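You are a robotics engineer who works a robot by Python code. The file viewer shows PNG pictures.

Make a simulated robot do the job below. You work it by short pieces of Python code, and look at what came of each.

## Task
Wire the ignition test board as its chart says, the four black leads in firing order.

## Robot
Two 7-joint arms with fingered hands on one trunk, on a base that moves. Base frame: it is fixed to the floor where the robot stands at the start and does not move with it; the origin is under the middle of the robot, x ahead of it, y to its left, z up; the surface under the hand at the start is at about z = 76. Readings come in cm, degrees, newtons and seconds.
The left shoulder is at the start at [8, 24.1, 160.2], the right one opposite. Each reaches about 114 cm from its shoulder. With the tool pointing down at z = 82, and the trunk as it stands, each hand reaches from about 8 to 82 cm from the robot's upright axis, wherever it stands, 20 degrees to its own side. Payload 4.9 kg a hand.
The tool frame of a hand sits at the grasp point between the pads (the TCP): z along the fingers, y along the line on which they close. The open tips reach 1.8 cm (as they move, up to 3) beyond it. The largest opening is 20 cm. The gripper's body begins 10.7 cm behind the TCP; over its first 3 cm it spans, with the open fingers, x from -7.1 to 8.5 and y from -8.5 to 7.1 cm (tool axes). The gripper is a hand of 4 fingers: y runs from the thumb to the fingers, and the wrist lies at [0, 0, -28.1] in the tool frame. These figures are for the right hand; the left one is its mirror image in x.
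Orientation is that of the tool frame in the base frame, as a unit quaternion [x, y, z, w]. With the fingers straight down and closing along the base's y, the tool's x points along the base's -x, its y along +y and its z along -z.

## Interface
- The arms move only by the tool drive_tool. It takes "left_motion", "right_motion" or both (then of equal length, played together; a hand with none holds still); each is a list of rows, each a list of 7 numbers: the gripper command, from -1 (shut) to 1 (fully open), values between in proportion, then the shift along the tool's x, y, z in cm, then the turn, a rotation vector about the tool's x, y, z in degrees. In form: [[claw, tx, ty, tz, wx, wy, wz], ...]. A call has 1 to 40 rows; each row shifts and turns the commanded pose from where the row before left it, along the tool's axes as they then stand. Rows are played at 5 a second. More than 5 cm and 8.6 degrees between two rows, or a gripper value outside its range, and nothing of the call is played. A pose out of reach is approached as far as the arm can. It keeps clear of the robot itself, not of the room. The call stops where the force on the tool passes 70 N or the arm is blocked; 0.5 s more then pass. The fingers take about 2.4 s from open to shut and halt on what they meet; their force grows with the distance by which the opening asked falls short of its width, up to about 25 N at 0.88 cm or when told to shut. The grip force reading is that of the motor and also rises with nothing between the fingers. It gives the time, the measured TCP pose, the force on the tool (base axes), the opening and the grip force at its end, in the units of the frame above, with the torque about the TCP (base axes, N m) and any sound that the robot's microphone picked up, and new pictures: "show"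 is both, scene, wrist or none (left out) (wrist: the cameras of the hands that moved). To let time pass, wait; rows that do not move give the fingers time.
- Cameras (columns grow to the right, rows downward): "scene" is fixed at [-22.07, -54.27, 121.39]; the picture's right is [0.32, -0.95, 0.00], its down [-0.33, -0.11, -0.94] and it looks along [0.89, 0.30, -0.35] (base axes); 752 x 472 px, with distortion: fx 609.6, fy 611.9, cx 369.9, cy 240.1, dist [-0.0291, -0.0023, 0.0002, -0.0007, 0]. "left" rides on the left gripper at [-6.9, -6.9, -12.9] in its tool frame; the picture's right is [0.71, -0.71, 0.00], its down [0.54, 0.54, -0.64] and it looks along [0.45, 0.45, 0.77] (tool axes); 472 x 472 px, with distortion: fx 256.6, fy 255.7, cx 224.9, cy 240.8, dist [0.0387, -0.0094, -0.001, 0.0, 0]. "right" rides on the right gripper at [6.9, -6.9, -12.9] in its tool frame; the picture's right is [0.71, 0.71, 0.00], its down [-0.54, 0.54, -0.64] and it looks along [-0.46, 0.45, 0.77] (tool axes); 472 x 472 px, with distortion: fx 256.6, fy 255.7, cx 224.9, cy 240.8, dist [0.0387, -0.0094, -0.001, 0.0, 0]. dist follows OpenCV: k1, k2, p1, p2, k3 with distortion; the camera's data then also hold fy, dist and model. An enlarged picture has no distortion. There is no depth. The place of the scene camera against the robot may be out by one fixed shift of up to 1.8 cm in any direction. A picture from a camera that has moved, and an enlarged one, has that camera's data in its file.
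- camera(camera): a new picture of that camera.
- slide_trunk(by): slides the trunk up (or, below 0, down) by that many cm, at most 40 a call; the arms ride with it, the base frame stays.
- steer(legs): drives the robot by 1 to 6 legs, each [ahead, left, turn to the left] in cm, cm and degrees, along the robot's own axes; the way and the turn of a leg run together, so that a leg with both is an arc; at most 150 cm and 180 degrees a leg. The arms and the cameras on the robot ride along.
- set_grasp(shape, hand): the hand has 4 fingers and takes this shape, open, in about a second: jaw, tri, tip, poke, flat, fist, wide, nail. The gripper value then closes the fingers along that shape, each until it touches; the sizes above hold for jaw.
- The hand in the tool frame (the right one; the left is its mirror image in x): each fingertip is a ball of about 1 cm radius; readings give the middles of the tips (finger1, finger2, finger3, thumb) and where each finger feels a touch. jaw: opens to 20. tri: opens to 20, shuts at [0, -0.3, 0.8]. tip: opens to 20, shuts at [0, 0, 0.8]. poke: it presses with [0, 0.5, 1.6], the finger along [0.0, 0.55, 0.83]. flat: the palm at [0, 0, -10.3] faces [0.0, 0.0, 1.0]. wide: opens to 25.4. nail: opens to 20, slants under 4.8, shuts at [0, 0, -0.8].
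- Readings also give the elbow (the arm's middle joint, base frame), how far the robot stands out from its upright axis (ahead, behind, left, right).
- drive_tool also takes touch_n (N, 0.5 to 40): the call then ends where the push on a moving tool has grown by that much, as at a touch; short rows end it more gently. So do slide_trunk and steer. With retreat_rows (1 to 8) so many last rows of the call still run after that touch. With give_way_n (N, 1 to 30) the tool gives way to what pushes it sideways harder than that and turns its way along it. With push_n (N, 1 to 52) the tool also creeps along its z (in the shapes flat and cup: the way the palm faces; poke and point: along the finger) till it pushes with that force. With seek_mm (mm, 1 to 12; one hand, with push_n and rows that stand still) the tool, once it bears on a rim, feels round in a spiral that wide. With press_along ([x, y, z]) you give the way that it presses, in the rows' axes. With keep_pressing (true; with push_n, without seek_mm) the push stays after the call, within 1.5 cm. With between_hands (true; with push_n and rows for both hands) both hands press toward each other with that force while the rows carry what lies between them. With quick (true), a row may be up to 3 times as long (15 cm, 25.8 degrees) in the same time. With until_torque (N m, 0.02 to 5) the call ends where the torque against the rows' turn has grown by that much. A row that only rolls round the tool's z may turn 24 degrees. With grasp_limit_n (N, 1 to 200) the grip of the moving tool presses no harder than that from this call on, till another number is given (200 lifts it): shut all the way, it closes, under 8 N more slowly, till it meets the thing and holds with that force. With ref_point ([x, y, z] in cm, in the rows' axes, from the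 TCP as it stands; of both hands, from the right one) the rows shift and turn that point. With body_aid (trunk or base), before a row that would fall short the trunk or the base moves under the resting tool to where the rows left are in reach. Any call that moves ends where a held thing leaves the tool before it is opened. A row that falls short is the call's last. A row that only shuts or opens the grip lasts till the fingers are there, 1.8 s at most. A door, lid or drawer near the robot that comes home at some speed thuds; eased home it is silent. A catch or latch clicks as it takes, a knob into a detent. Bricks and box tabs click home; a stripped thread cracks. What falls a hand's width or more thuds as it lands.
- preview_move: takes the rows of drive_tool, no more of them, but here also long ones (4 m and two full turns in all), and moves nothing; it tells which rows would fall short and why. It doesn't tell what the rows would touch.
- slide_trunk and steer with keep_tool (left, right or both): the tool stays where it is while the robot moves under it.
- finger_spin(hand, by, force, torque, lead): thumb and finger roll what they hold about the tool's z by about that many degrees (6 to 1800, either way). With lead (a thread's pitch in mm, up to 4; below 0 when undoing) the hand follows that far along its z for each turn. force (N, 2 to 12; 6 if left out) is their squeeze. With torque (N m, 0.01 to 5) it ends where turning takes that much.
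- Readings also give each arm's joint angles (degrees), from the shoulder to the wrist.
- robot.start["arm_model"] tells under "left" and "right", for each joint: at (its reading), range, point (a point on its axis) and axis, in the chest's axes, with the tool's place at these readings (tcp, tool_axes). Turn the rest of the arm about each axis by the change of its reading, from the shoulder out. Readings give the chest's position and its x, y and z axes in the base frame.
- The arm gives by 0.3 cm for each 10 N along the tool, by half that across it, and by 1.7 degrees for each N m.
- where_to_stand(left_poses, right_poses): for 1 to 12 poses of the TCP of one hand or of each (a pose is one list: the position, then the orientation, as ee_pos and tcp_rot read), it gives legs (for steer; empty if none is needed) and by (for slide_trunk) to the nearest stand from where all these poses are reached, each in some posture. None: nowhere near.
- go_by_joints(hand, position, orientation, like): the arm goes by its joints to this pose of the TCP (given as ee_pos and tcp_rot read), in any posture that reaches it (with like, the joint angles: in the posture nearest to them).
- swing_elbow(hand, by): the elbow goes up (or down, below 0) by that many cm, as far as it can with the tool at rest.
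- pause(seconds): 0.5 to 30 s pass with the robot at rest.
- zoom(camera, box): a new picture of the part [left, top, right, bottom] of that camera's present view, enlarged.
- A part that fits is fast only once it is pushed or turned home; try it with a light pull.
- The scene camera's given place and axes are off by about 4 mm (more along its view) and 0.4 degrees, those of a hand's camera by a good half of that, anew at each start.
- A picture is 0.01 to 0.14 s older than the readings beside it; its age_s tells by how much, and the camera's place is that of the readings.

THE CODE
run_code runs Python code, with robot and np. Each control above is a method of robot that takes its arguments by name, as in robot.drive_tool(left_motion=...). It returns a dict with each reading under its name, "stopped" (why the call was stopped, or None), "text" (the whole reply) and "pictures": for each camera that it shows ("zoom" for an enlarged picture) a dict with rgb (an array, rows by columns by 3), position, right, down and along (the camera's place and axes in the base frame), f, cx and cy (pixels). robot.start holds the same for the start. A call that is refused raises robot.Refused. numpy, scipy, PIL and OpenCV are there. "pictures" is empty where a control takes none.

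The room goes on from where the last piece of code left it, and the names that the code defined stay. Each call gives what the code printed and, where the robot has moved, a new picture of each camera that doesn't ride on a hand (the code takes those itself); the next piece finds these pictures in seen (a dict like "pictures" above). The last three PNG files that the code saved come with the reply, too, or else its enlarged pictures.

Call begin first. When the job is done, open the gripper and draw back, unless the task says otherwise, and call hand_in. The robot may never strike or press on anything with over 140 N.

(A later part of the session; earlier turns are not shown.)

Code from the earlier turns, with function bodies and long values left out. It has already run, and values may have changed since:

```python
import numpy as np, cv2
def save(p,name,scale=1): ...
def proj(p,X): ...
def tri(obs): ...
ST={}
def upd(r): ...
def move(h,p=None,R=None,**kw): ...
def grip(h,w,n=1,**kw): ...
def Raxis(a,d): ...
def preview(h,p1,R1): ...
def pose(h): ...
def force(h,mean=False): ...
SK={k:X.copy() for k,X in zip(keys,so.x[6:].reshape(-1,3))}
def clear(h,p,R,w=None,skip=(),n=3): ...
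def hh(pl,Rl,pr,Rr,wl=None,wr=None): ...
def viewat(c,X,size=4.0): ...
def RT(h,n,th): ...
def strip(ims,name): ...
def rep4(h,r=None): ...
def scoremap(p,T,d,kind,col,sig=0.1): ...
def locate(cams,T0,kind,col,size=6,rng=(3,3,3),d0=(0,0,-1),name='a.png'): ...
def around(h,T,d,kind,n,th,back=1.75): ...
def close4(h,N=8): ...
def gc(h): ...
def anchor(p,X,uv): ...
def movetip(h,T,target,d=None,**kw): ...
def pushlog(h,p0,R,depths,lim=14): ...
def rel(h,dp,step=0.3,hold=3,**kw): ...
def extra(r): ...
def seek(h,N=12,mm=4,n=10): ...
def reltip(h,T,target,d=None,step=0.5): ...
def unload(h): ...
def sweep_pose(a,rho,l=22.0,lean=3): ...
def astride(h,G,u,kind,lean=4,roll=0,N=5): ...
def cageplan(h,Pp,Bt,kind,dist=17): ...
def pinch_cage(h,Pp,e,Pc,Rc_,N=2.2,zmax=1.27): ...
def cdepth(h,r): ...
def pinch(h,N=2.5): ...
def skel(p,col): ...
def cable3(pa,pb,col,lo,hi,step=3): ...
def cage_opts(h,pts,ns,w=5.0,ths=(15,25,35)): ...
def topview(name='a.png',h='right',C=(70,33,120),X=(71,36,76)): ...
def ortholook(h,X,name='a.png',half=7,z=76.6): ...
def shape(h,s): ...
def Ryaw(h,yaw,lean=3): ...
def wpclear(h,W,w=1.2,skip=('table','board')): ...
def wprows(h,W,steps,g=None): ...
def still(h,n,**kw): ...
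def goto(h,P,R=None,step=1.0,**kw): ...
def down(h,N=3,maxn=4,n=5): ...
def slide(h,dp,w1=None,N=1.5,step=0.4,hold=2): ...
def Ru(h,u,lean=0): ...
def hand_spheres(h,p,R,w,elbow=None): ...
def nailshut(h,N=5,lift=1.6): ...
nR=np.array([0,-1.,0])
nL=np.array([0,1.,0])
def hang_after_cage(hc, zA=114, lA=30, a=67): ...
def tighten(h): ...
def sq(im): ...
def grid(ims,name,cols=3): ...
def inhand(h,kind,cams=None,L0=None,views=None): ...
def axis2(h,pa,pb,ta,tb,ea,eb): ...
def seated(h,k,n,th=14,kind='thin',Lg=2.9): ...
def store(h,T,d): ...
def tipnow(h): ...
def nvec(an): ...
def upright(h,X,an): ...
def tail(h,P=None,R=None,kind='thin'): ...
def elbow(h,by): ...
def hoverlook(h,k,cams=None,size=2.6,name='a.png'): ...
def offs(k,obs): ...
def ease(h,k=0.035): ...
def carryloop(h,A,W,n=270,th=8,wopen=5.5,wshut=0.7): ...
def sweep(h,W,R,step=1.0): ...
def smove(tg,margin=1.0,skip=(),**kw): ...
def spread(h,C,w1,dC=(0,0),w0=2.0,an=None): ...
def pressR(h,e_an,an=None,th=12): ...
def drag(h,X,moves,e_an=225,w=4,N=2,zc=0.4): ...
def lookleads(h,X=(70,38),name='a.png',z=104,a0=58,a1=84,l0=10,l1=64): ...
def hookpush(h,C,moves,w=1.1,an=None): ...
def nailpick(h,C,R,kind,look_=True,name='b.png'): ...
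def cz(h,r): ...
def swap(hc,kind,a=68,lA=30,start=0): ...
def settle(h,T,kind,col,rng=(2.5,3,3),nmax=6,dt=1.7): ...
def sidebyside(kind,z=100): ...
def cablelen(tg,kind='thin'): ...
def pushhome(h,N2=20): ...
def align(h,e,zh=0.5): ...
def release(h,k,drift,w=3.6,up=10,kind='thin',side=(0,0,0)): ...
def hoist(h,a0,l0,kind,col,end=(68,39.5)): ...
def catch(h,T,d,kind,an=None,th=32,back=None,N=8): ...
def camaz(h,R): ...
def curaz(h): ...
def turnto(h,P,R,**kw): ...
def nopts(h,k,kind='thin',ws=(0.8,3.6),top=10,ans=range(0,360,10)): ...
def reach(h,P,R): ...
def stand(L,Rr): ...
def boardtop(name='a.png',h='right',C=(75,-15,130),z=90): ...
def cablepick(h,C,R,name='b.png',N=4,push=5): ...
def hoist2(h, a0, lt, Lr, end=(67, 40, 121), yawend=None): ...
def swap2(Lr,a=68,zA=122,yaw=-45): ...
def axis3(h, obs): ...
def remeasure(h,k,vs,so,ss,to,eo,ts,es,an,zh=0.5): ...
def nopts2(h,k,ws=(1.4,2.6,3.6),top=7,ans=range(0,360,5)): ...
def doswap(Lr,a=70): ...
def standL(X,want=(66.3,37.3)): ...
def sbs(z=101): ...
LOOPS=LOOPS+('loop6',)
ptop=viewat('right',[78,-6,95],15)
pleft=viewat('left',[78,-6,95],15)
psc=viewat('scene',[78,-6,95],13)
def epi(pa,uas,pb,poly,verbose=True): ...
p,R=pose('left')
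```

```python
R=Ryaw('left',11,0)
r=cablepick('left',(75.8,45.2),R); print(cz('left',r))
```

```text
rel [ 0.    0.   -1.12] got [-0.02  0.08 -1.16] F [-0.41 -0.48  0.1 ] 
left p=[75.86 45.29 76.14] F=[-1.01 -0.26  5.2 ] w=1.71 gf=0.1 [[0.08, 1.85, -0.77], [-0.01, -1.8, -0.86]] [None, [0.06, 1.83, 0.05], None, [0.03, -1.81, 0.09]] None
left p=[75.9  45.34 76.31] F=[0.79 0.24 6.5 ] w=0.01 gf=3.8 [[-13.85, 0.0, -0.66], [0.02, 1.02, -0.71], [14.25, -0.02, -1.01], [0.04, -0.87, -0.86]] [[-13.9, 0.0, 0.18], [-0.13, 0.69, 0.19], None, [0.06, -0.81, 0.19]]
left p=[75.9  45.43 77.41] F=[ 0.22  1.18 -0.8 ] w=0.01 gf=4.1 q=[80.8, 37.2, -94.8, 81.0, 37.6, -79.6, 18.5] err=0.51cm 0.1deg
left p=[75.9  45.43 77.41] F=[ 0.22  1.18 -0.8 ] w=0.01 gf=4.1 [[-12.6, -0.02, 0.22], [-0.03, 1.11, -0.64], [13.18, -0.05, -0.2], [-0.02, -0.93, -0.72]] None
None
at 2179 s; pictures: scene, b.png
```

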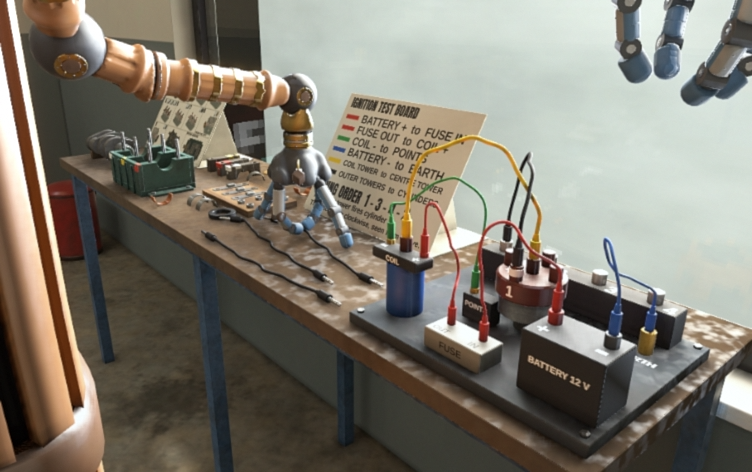

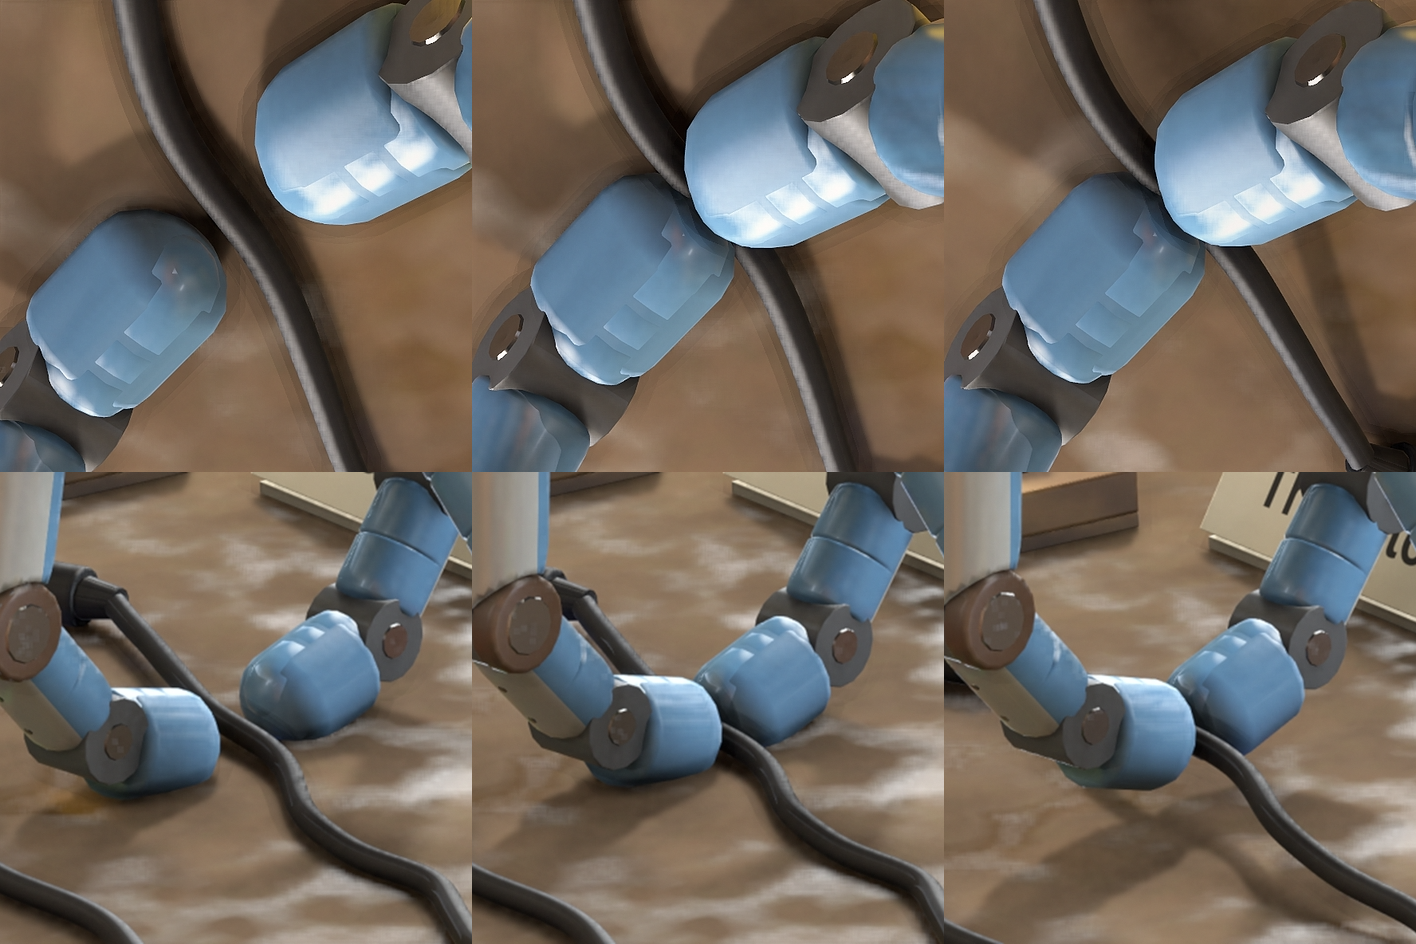

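```python
p,R=pose('left'); r=move('left',p+[-0.5,-1,2],R,step=1,verbose=False)
r=upd(robot.slide_trunk(by=6)); print(r['stopped'],ST['chest position'])
def hoist3(a0,lt,Lr):
    B=hoist2('left',a0,lt,Lr,end=(67.2,42.4,121.5),yawend=0)
    p,R=pose('left'); smove({'left':(p,Raxis([1,0,0],-6)@R)},step=0.4,verbose=False)
    Ro=RT('right',nR,31)
    smove({'right':([66,0,120],Ro)},step=3.5,verbose=False)
    T,d,vs=locate(['left','scene'],np.array([66.5,35.2,121.5-Lr-5]),'thick','black',size=9,rng=(3,3,2),name='b.png'); return T,d,vs
T,d,vs=hoist3(73,21.3,24.8)
```

```text
None [15.87, -12.05, 157.93]
(4.79, 'loop3 [ 73.   27.7 100.5] f=0.00')
None None 2189.7
left p=[ 67.14  42.4  121.36] F=[ 0.63 -0.08 -0.5 ] w=0.01 gf=3.9 [[-12.6, -0.02, 0.22], [0.0, 0.96, -0.75], [13.36, 0.03, -0.19], [-0.02, -0.93, -0.72]] None
expect [67.2 37.4 93.2]
plug [66.07 35.12 91.76] [-0.03 -0.03 -1.  ] 0.69 [0.15, 0.49]
at 2195 s; pictures: scene, b.png
```

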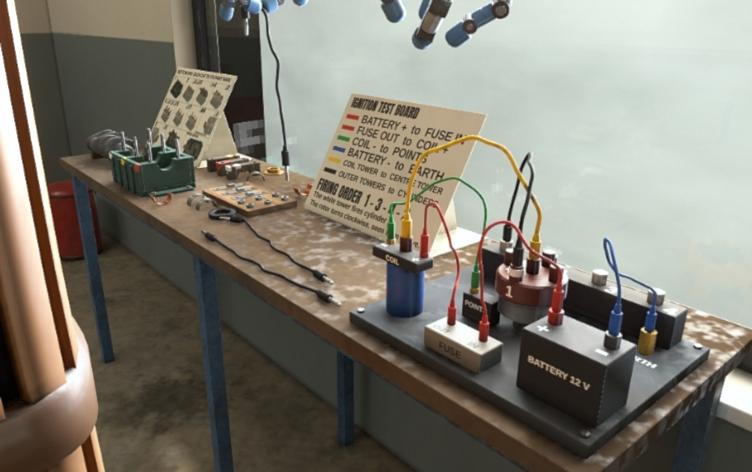

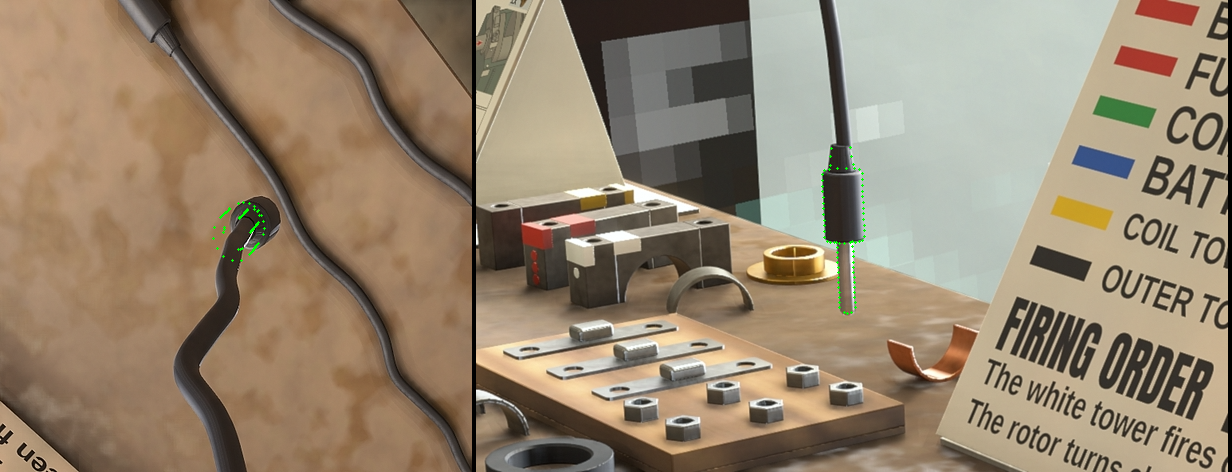

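```python
def standR(B):
    Ro=RT('right',nR,31)
    smove({'right':(B+nR*12+[0,0,18],Ro)},step=3.5,verbose=False)
    r=smove({'right':(B+nR*10.3+[0,0,8],Ro)},step=3,hold=1,verbose=False,margin=0.5)
    T,d,vs=settle('right',B,'thick','black',rng=(1.8,1.8,1.2),dt=1.1); rep4('left'); print(hh(*(pose('left')+(T+[0,0,4.6]-0.75*Ro[:,2],Ro)))); return T,d,vs
T,d,vs=standR(T.copy())
```

```text
plug [66.06 34.82 91.93] [ 0.01  0.01 -1.  ] 0.71 [0.35, 0.44]
plug [66.03 34.91 91.85] [-0.01 -0.02 -1.  ] 0.74 [0.33, 0.45]
left p=[ 67.11  42.6  121.33] F=[ 0.04 -0.45  0.1 ] w=0.01 gf=4.6 [[-12.6, -0.02, 0.22], [0.0, 0.96, -0.75], [13.36, 0.03, -0.19], [-0.02, -0.93, -0.72]] None
2.6915944835544137
at 2204 s; pictures: scene, a.png
```

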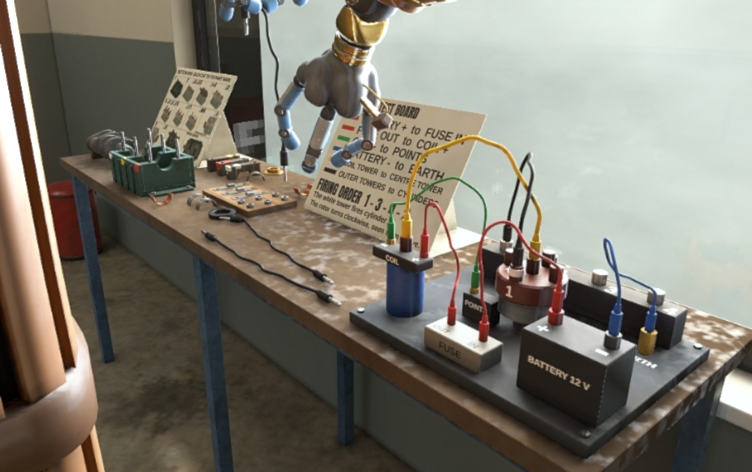

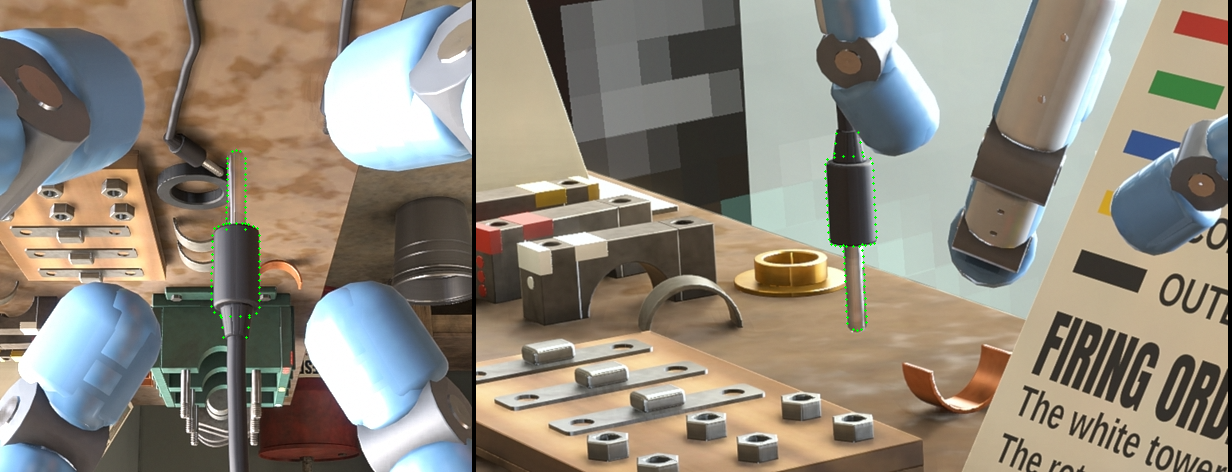

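```python
ims,r=catch('right',T,d,'thick',back=1.8); strip(ims,'a.png'); rep4('left')
```

```text
right p=[66.1  34.69 97.24] F=[-0.05  0.09  0.3 ] w=1.22 gf=7.7 [[1.45, 0.02, 0.8], [-0.1, 1.48, 0.84], [-1.75, 0.05, 0.74], [-0.09, -1.5, 0.83]] [[0.76, -0.05, 0.98], [-0.26, 0.91, 0.61], [-1.11, -0.09, 0.5], [0.02, -0.8, 1.04]]
gc [66.22 35.19 96.61] G [66.06 34.99 96.55] 2210.2
left p=[ 67.11  42.6  121.33] F=[ 0.23 -0.57 -0.3 ] w=0.01 gf=3.9 [[-12.6, -0.02, 0.22], [0.0, 0.96, -0.75], [13.36, 0.03, -0.19], [-0.02, -0.93, -0.72]] None
at 2210 s; pictures: scene, a.png
```

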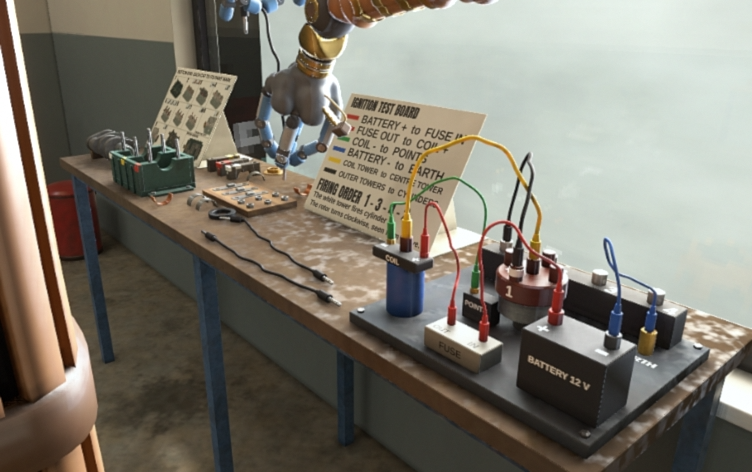

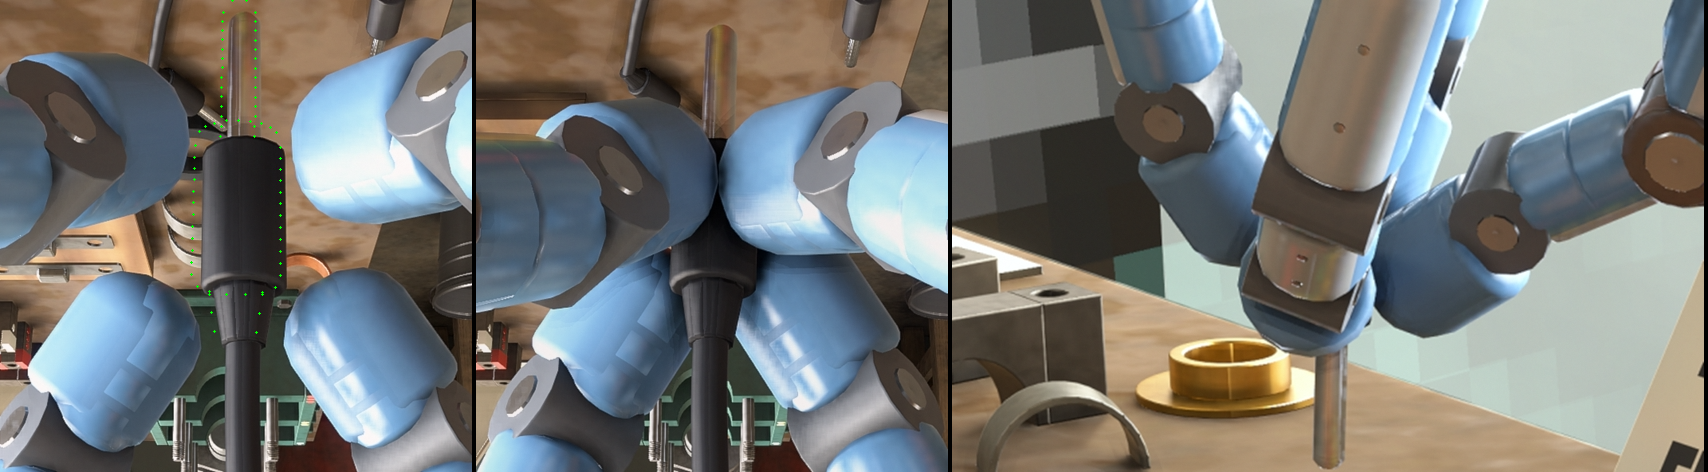

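```python
v=doswap(24.8,a=72); strip(v,'b.png')
```

```text
(2.9, 'hands f=0.05') 7.336610372976846 21.736004784688475
(1.21, 'hands f=0.40') 10.537593406802664 20.403078199134566
(-3.22, 'hands f=0.35') 8.1413177699691 21.09834116702069
right p=[ 71.97  30.21 121.83] F=[-0.51 -0.89 -1.3 ] w=1.23 gf=8.2 [[1.45, 0.02, 0.8], [0.04, 1.57, 0.75], [-1.75, 0.05, 0.74], [-0.09, -1.5, 0.83]] [[0.73, -0.01, 1.0], [-0.18, 0.88, 0.64], [-1.13, 0.07, 0.46], [0.01, -0.82, 0.99]]
at 2229 s; pictures: scene, b.png
```

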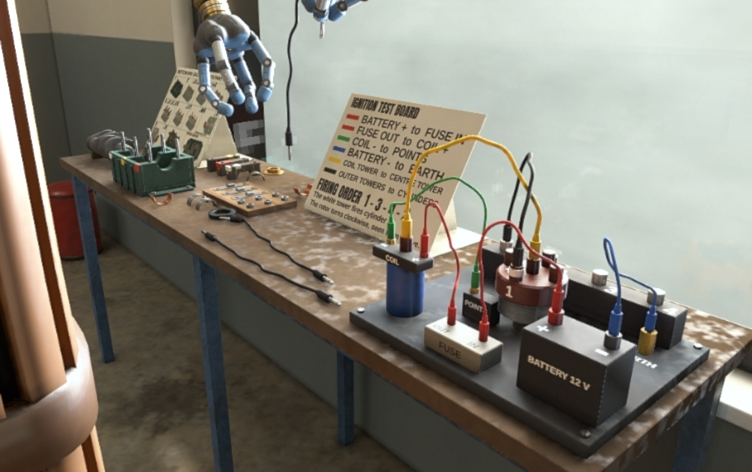

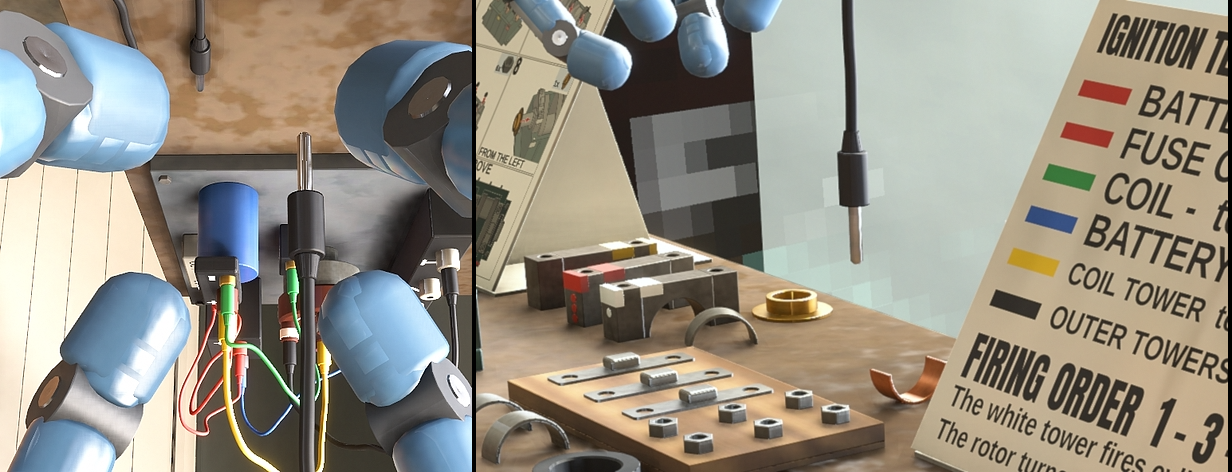

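```python
X,e=tri([(v[0],(305,194)),(v[1],(378,206))]); print(X,e)
T,d,vs=standL(X,want=(69,38.5))
```

```text
[72.03 42.73 96.2 ] [0.07 0.07]
plug [68.74 37.81 93.78] [ 0.01  0.01 -1.  ] 0.84 [0.32, 0.45]
plug [68.79 37.86 93.65] [ 0.   -0.04 -1.  ] 0.83 [0.38, 0.39]
at 2237 s; pictures: scene, a.png
```

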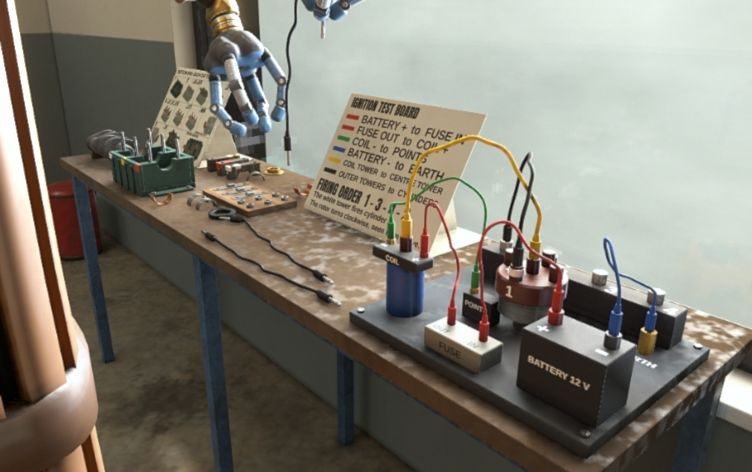

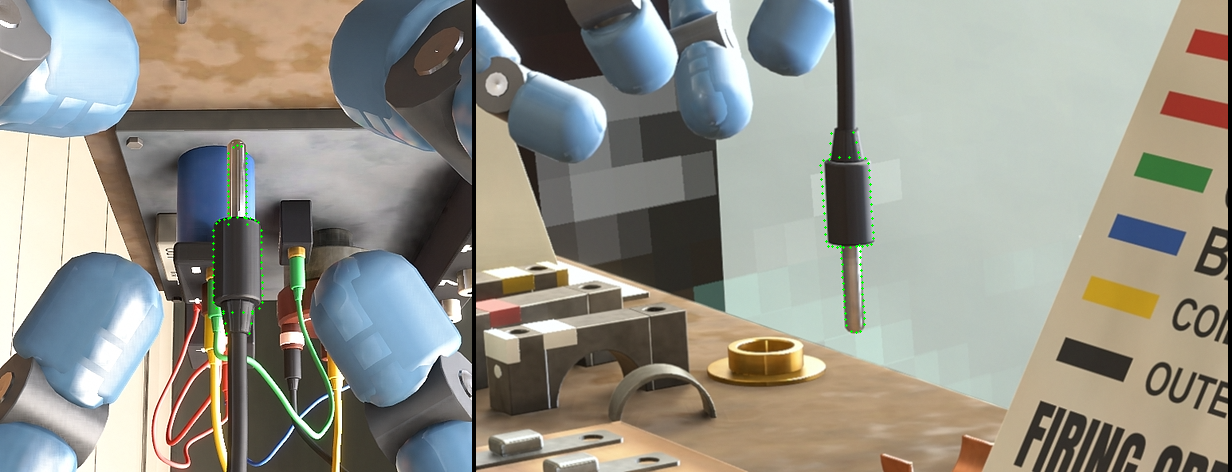

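```python
ims,r=catch('left',T,d,'thick',back=1.75); strip(ims,'b.png'); rep4('right')
t=r.get('left_touch')
if t and all(x is not None for x in t) and ST['left_grip_width']>1.0: V=sbs()
```

```text
left p=[68.74 38.51 98.85] F=[-0.09 -0.05  0.2 ] w=1.49 gf=8.0 [[-1.39, -0.01, 0.84], [-0.07, 1.5, 0.69], [1.74, -0.11, 0.75], [0.03, -1.65, 0.7]] [[-0.75, -0.02, 0.98], [0.1, 0.77, 0.41], [0.9, -0.04, 0.48], [0.01, -0.84, 0.98]]
gc [68.92 38.03 98.21] G [68.79 38.05 98.3 ] 2243.2
right p=[ 68.99  25.71 122.1 ] F=[-0.24  0.79 -0.2 ] w=1.29 gf=8.5 [[1.45, 0.02, 0.8], [0.04, 1.5, 0.78], [-1.64, 0.0, 0.78], [-0.09, -1.5, 0.83]] None
right p=[ 67.07  23.83 104.15] F=[-0.16  0.84  0.2 ] w=1.25 gf=25.5 [[1.26, -0.04, 0.65], [0.01, 1.37, 0.69], [-1.52, 0.03, 0.72], [0.0, -1.4, 0.7]] [[0.56, -0.02, 0.87], [-0.22, 0.76, 0.61], [-1.02, 0.02, 0.56], [0.01, -0.74, 0.88]]
left p=[66.95 40.77 97.81] F=[-0.12  0.98  0.3 ] w=1.47 gf=25.0 [[-1.31, 0.09, 0.65], [-0.04, 1.42, 0.67], [1.45, -0.05, 0.58], [0.02, -1.47, 0.74]] [[-0.71, -0.02, 0.93], [0.07, 0.75, 0.54], [0.85, -0.04, 0.55], [0.03, -0.96, 0.89]]
right [ 66.02  21.64 100.29]
right p=[ 65.92  21.31 101.03] F=[ 0.74 -0.84 -0.2 ] w=1.24 gf=25.6 [[1.26, -0.04, 0.65], [0.01, 1.37, 0.69], [-1.52, 0.03, 0.72], [0.0, -1.4, 0.7]] None
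left [ 68.2   40.93 100.43]
left p=[ 68.14  41.21 101.18] F=[ 0.29  0.29 -0.1 ] w=1.47 gf=25.9 [[-1.31, 0.09, 0.65], [-0.04, 1.42, 0.67], [1.45, -0.05, 0.58], [0.02, -1.47, 0.74]] None
at 2251 s; pictures: scene, b.png, a.png
```

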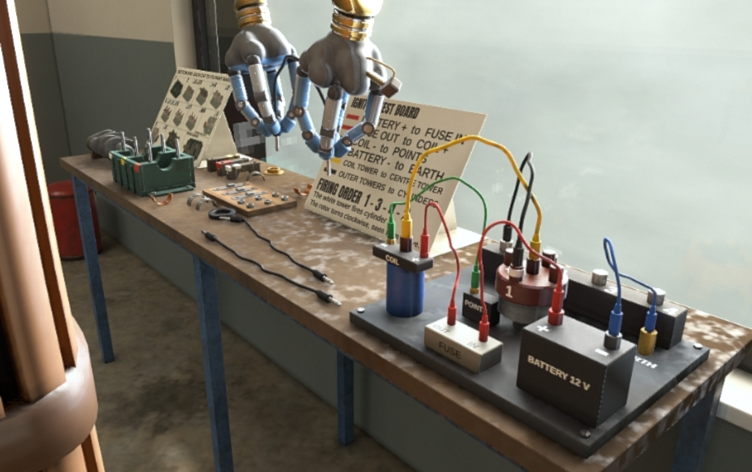

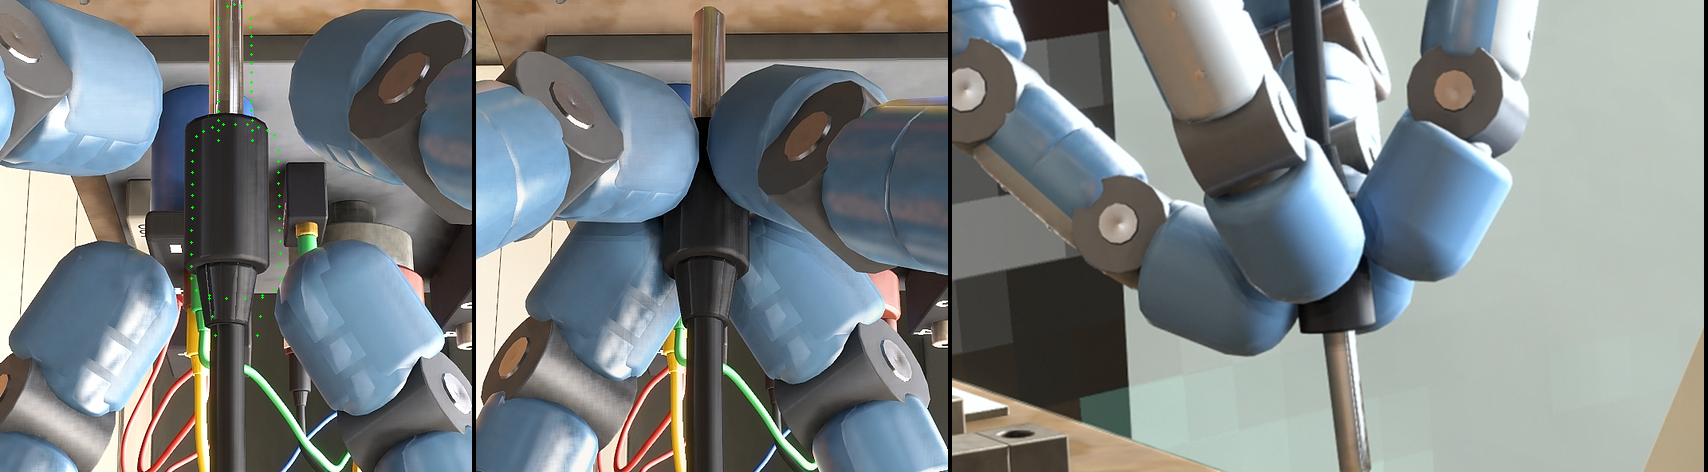

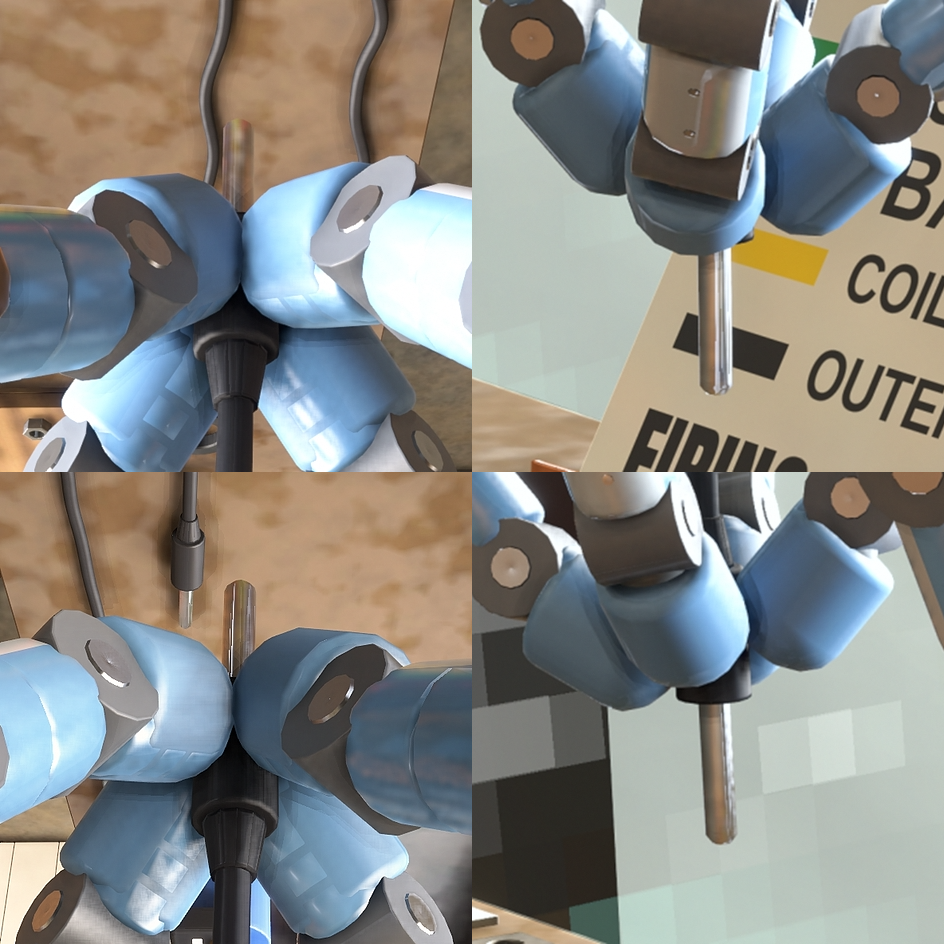

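```python
Tr,dr=axis3('right',[(V['right'][0],(238,125),(234,398)),(V['right'][1],(384,390),(382,252))])
Tl,dl=axis3('left',[(V['left'][0],(240,114),(232,398)),(V['left'][1],(389,368),(383,232))])
store('right',Tr,dr); store('left',Tl,dl)
S1=np.array(SK['tL']); S2=np.array(SK['c3'])
nopts2('left','tL')
for Lp,Rp in(([79,0,107],[84,-17,107]),([79,0,93],[85,-15,102]),(S1+[0,0,1.3],[87,-19,101]),(S1-[0,0,2.9],[87,-19,100])):
    tg={'left':upright('left',Lp,90),'right':upright('right',Rp,290)}
    print(hh(*(tg['left']+tg['right'])),cablelen(tg,'thick'),reach('left',*tg['left']),reach('right',*tg['right']),clear('left',*tg['left'],1.4,skip=LOOPS+('tL',),n=2))
print(reach('right',*upright('right',S2-[0,0,2.9],290)))
```

```text
right tip [66.   21.53 95.63] [0.09 0.09] d [-0.01 -0.01 -1.  ] tip-gc [-0.02 -0.11 -4.66]
left tip [68.36 41.25 95.93] [0.1 0.1] d [ 0.02  0.05 -1.  ] tip-gc [ 0.15  0.31 -4.5 ]
right TIP [ 0.97 -1.12  5.2 ] AX [ 0.23 -0.22  0.95]
left TIP [-0.99 -1.32  4.99] AX [-0.23 -0.27  0.93]
left tL [(80, [0.8, 0.54, 0.41], 'plug_tC'), (85, [0.93, 0.72, 0.58], 'plug_tC'), (90, [1.05, 0.82, 0.46], 'plug_tw'), (95, [1.03, 0.75, 0.4], 'plug_tw'), (100, [0.89, 0.67, 0.4], 'plug_tC'), (105, [0.73, 0.48, 0.34], 'plug_tC'), (355, [0.77, 0.75, 0.45], 'plug_tC')]
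10.424013770570427 17.7 ([], 0.0) ([], 0.0) [(19.3, 'plug_coilT'), (20.34, 'plug_coil+')]
10.853796637792748 18.5 ([], 0.0) ([], 0.0) [(9.01, 'plug_coilT'), (9.83, 'plug_coil+')]
8.768415839413395 18.5 ([], 0.0) ([], 0.0) [(2.31, 'plug_tC'), (2.85, 'plug_tw')]
9.603553086613978 20.6 ([], 0.0) ([], 0.0) [(1.05, 'plug_tC'), (1.1, 'plug_tw')]
([], -20.0)
at 2251 s; pictures: scene
```

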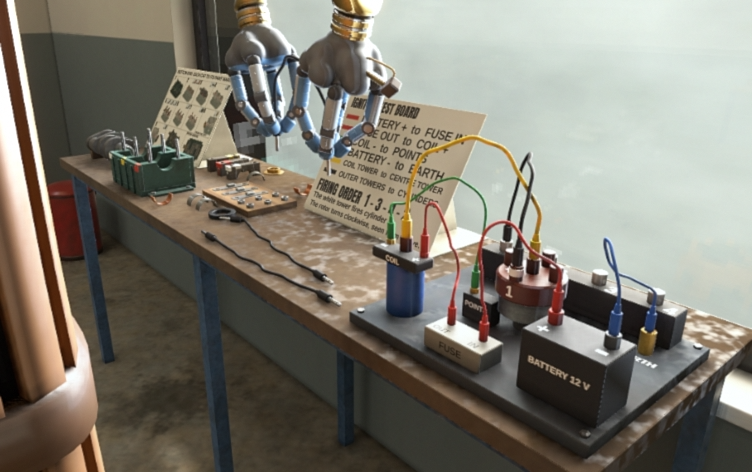

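```python
smove({'right':upright('right',[72,21,108],270),'left':upright('left',[74,39,108],90)},step=2.5,verbose=False)
r=upd(robot.slide_trunk(by=-7,keep_tool='both')); print(r['stopped'],ST['chest position'])
smove({'right':upright('right',[83,-17,108],285),'left':upright('left',[79.5,1,108],90)},step=2.5,verbose=False)
r=smove({'right':upright('right',[85,-15.5,104],290),'left':upright('left',[79.5,1,100],90)},step=1.5,verbose=False,skip=LOOPS)
r=smove({'right':upright('right',[86,-15.5,102],290),'left':upright('left',[79.3,0.5,92],90)},step=1.0,verbose=False,skip=LOOPS,hold=1)
print(force('left'),force('right'))
strip([viewat('left',S1+[0,2,3],9),viewat('scene',S1+[2,2,8],14),viewat('right',S1+[0,2,5],9)],'a.png')
```

```text
right p=[ 71.41  20.56 113.08] F=[-0.31  0.51 -0.7 ] w=1.22 gf=25.7 q=[11.3, 69.7, -95.7, 103.3, 66.8, -71.0, -41.1] err=0.57cm 0.5deg
None [16.11, -11.66, 151.24]
[ 0.5  -0.05  0.1 ] [ 0.55 -0.72 -0.3 ]
at 2265 s; pictures: scene, a.png
```

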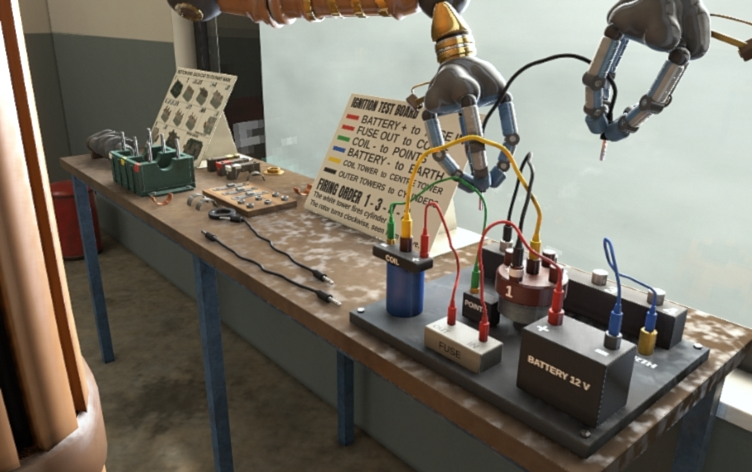

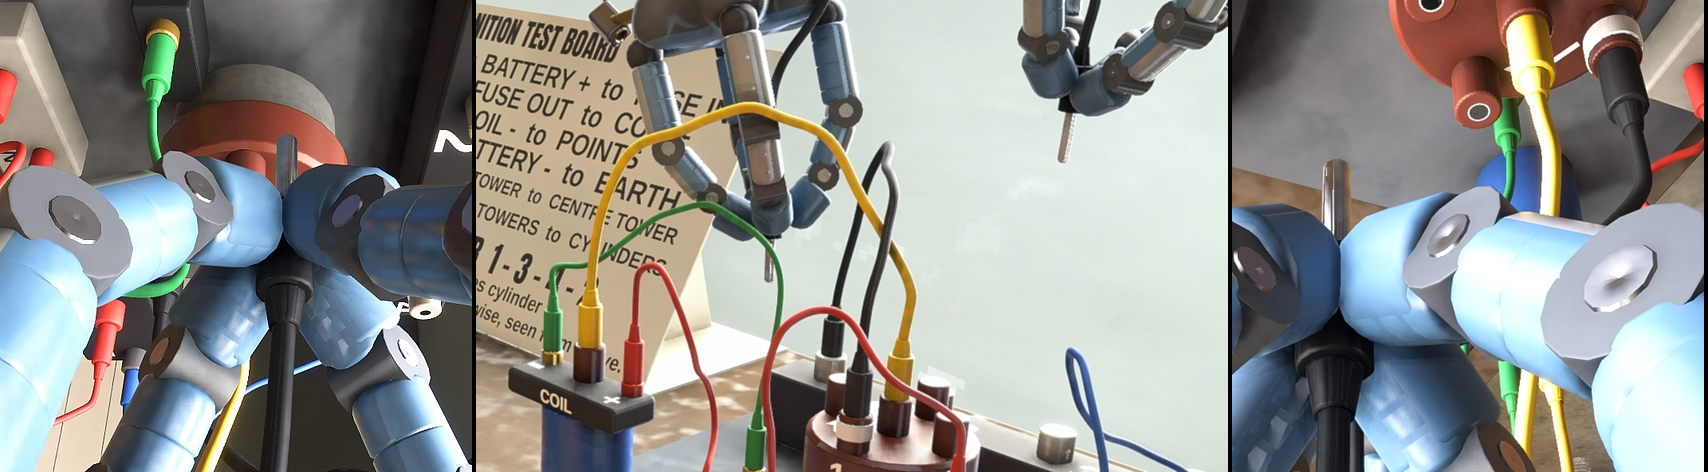

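```python
smove({'right':upright('right',[87,-18,101.5],290)},step=1.5,verbose=False,skip=LOOPS)
for w in([78.6,-3.5,91],S1+[0.3,1.5,1.6],S1+[0,0,1.3]):
    r=smove({'left':upright('left',w,90)},step=0.5,verbose=False,skip=LOOPS+('tL',),margin=0.2,touch_n=4,hold=2); print(r['stopped'],force('left'))
    if r['stopped']: break
rep4('left',r)
vs=hoverlook('left','tL',cams=('left','scene','right')); save(viewat('scene',S1+[2,2,8],14),'b.png')
```

```text
None [-1.13  0.13 -0.3 ]
None [ 0.25  0.74 -0.7 ]
None [-0.63  0.08 -0.3 ]
left p=[77.3  -7.48 95.  ] F=[-0.63  0.08 -0.3 ] w=1.51 gf=25.1 [[-1.31, 0.09, 0.65], [-0.01, 1.29, 0.54], [1.47, -0.11, 0.54], [0.02, -1.47, 0.74]] [[-0.7, -0.03, 0.8], [-0.01, 0.72, 0.52], [0.93, 0.04, 0.5], [0.0, -0.94, 0.87]]
left hole score 191.0 uv [233.19 203.09] at [77.29 -7.75 88.6 ] tip-hole [0.1  0.05 1.14] tip uv [239.74 266.65]
scene hole score -0.4 uv [352.35 262.09] at [77.31 -7.35 88.6 ] tip-hole [ 0.08 -0.35  1.14] tip uv [380.16 197.98]
right hole score 136.6 uv [228.88 224.09] at [77.43 -7.55 88.6 ] tip-hole [-0.04 -0.15  1.14] tip uv [236.48 254.91]
at 2278 s; pictures: scene, a.png, b.png
```

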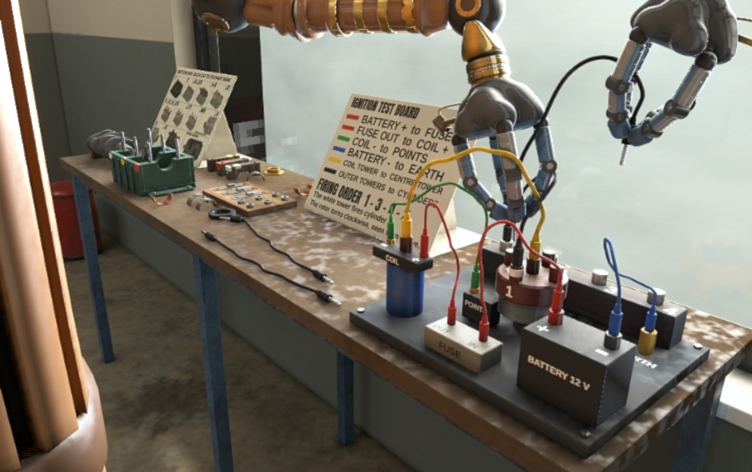

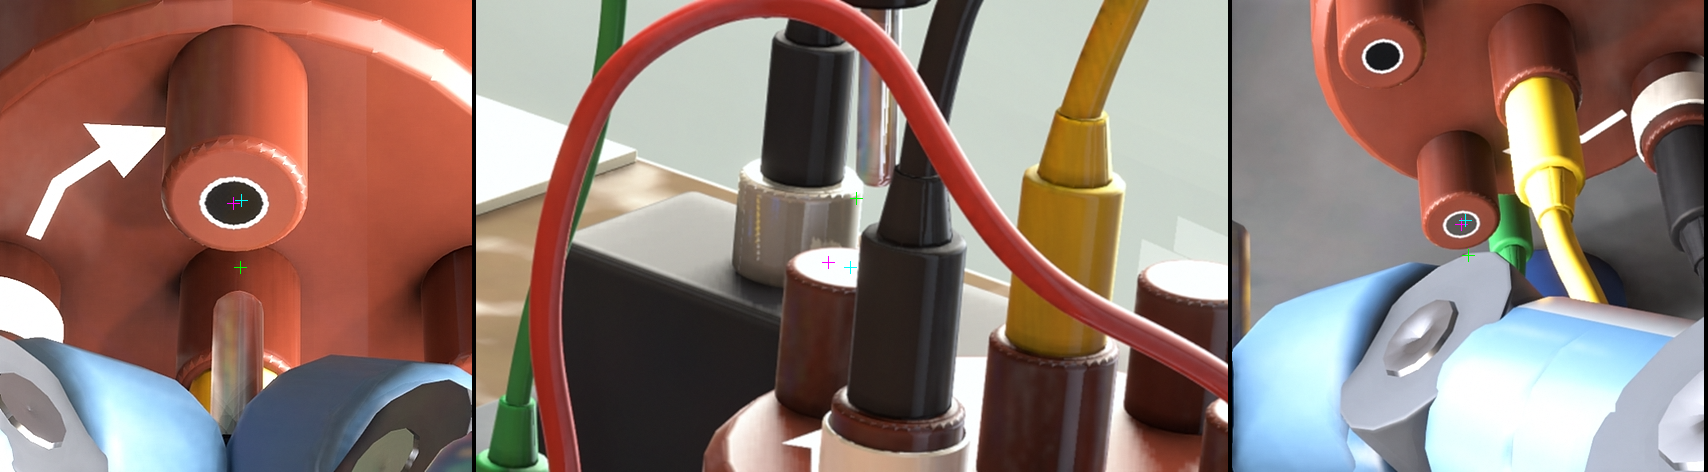

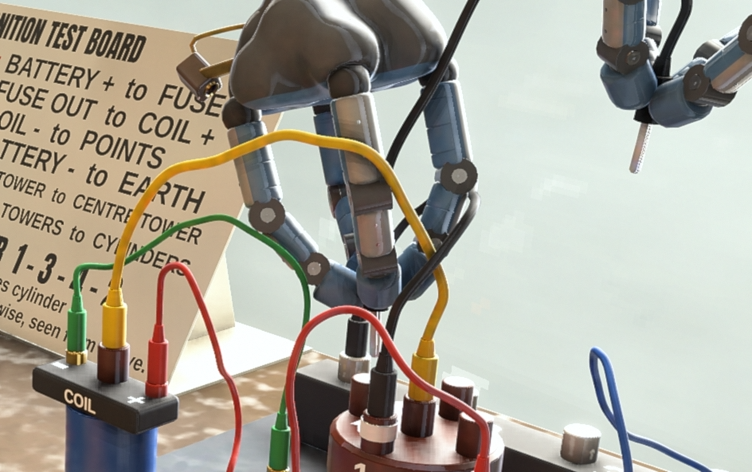

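```python
print(proj(vs[1],S1))
vs=remeasure('left','tL',vs,(234,203),(372,268),(238,300),(237,430),(402,183),(407,10),90)
```

```text
[373.15 269.47]
left tip [77.42 -8.03 90.03] [0.05 0.05] d [-0.01 -0.08 -1.  ] tip-gc [ 0.02 -0.27 -4.21]
tip-socket [ 0.11 -0.28  1.43]
left TIP [-0.69 -1.04  4.84] AX [-0.18 -0.2   0.96]
tilt 4.859168093689405
rel [-0.03  0.04 -0.47] got [-0.09  0.   -0.47] F [-0.47  0.65  0.02] 
left hole score 145.8 uv [226.01 210.07] at [77.13 -7.59 88.6 ] tip-hole [ 0.11 -0.19  0.5 ] tip uv [235.06 249.99]
scene hole score -0.4 uv [421.27 249.1 ] at [77.95 -8.17 88.6 ] tip-hole [-0.71  0.39  0.5 ] tip uv [375.02 222.05]
at 2285 s; pictures: scene, a.png
```

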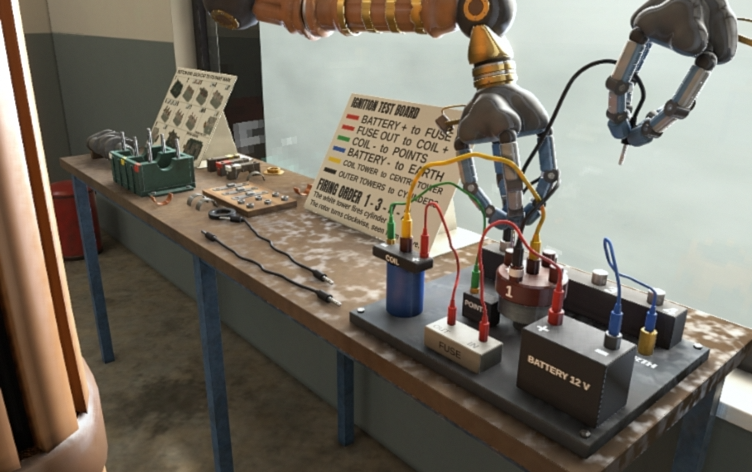

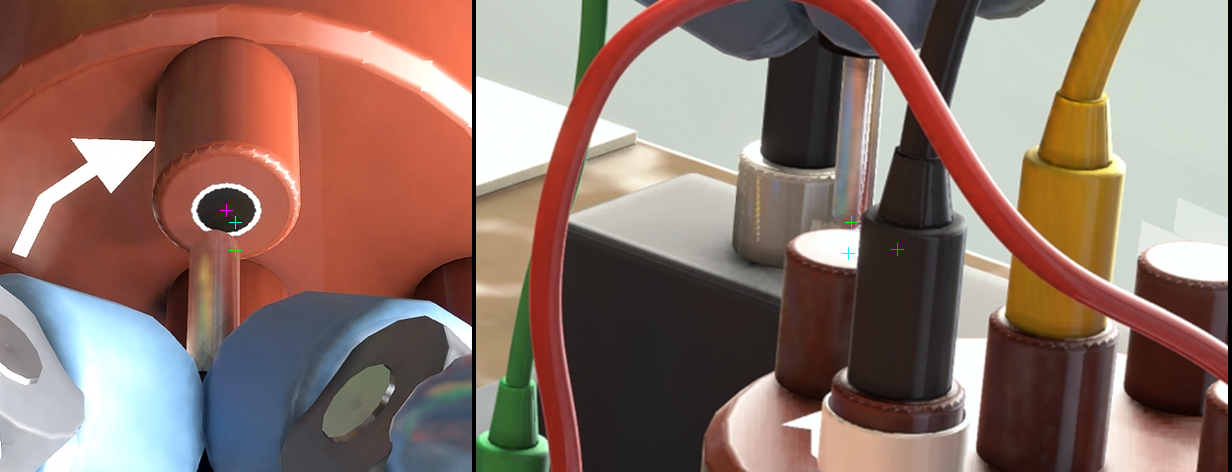

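```python
e=offs('tL',[(vs[0],(226,210),(214,240)),(vs[1],(372,249),(375,223))])
if np.linalg.norm(e[:2])>0.12: align('left',e,0.3)
snap=pushhome('left')
if snap and force('left')[2]<15: seek('left',N=18,mm=0,n=6)
strip([viewat('left',S1+[0,0,1],3.5),viewat('scene',S1+[0,0,1.5],5),viewat('right',S1+[0,0,2],5)],'a.png')
```

```text
tip-socket [-0.13 -0.09  0.48] [0.02 0.02]
rel [ 0.13  0.09 -0.18] got [ 0.04  0.06 -0.15] F [ 0.03  0.5  -0.17] 
seek [ 0.21  0.07 -2.2 ] [-0.47  1.35  0.7 ] 2296.5 ['the left tool went since the first touch: [0.02, -0.04, -0.7]', 'stopped in row 10 (left hand): it sank and bears again, or is held from two sides; the commanded pose is now the measured one']
seek [-0.17 -0.03 -1.05] [-0.16  0.26 12.5 ] 2299.1 ['heard: snap']
sank 3.25 snap True tip [77.28 -7.61 85.7 ]
left p=[77.12 -7.53 90.7 ] F=[-0.16  0.26 12.5 ] w=1.54 gf=25.1 [[-1.37, 0.05, 0.75], [-0.02, 1.39, 0.61], [1.52, 0.04, 0.62], [0.0, -1.38, 0.6]] [[-0.7, 0.03, 0.79], [-0.05, 0.73, 0.5], [0.87, 0.01, 0.54], [0.0, -0.8, 0.85]]
seek [ 0.02  0.04 -0.07] [ 0.04 -1.03 17.8 ] 2300.9 []
at 2302 s; pictures: scene, a.png
```

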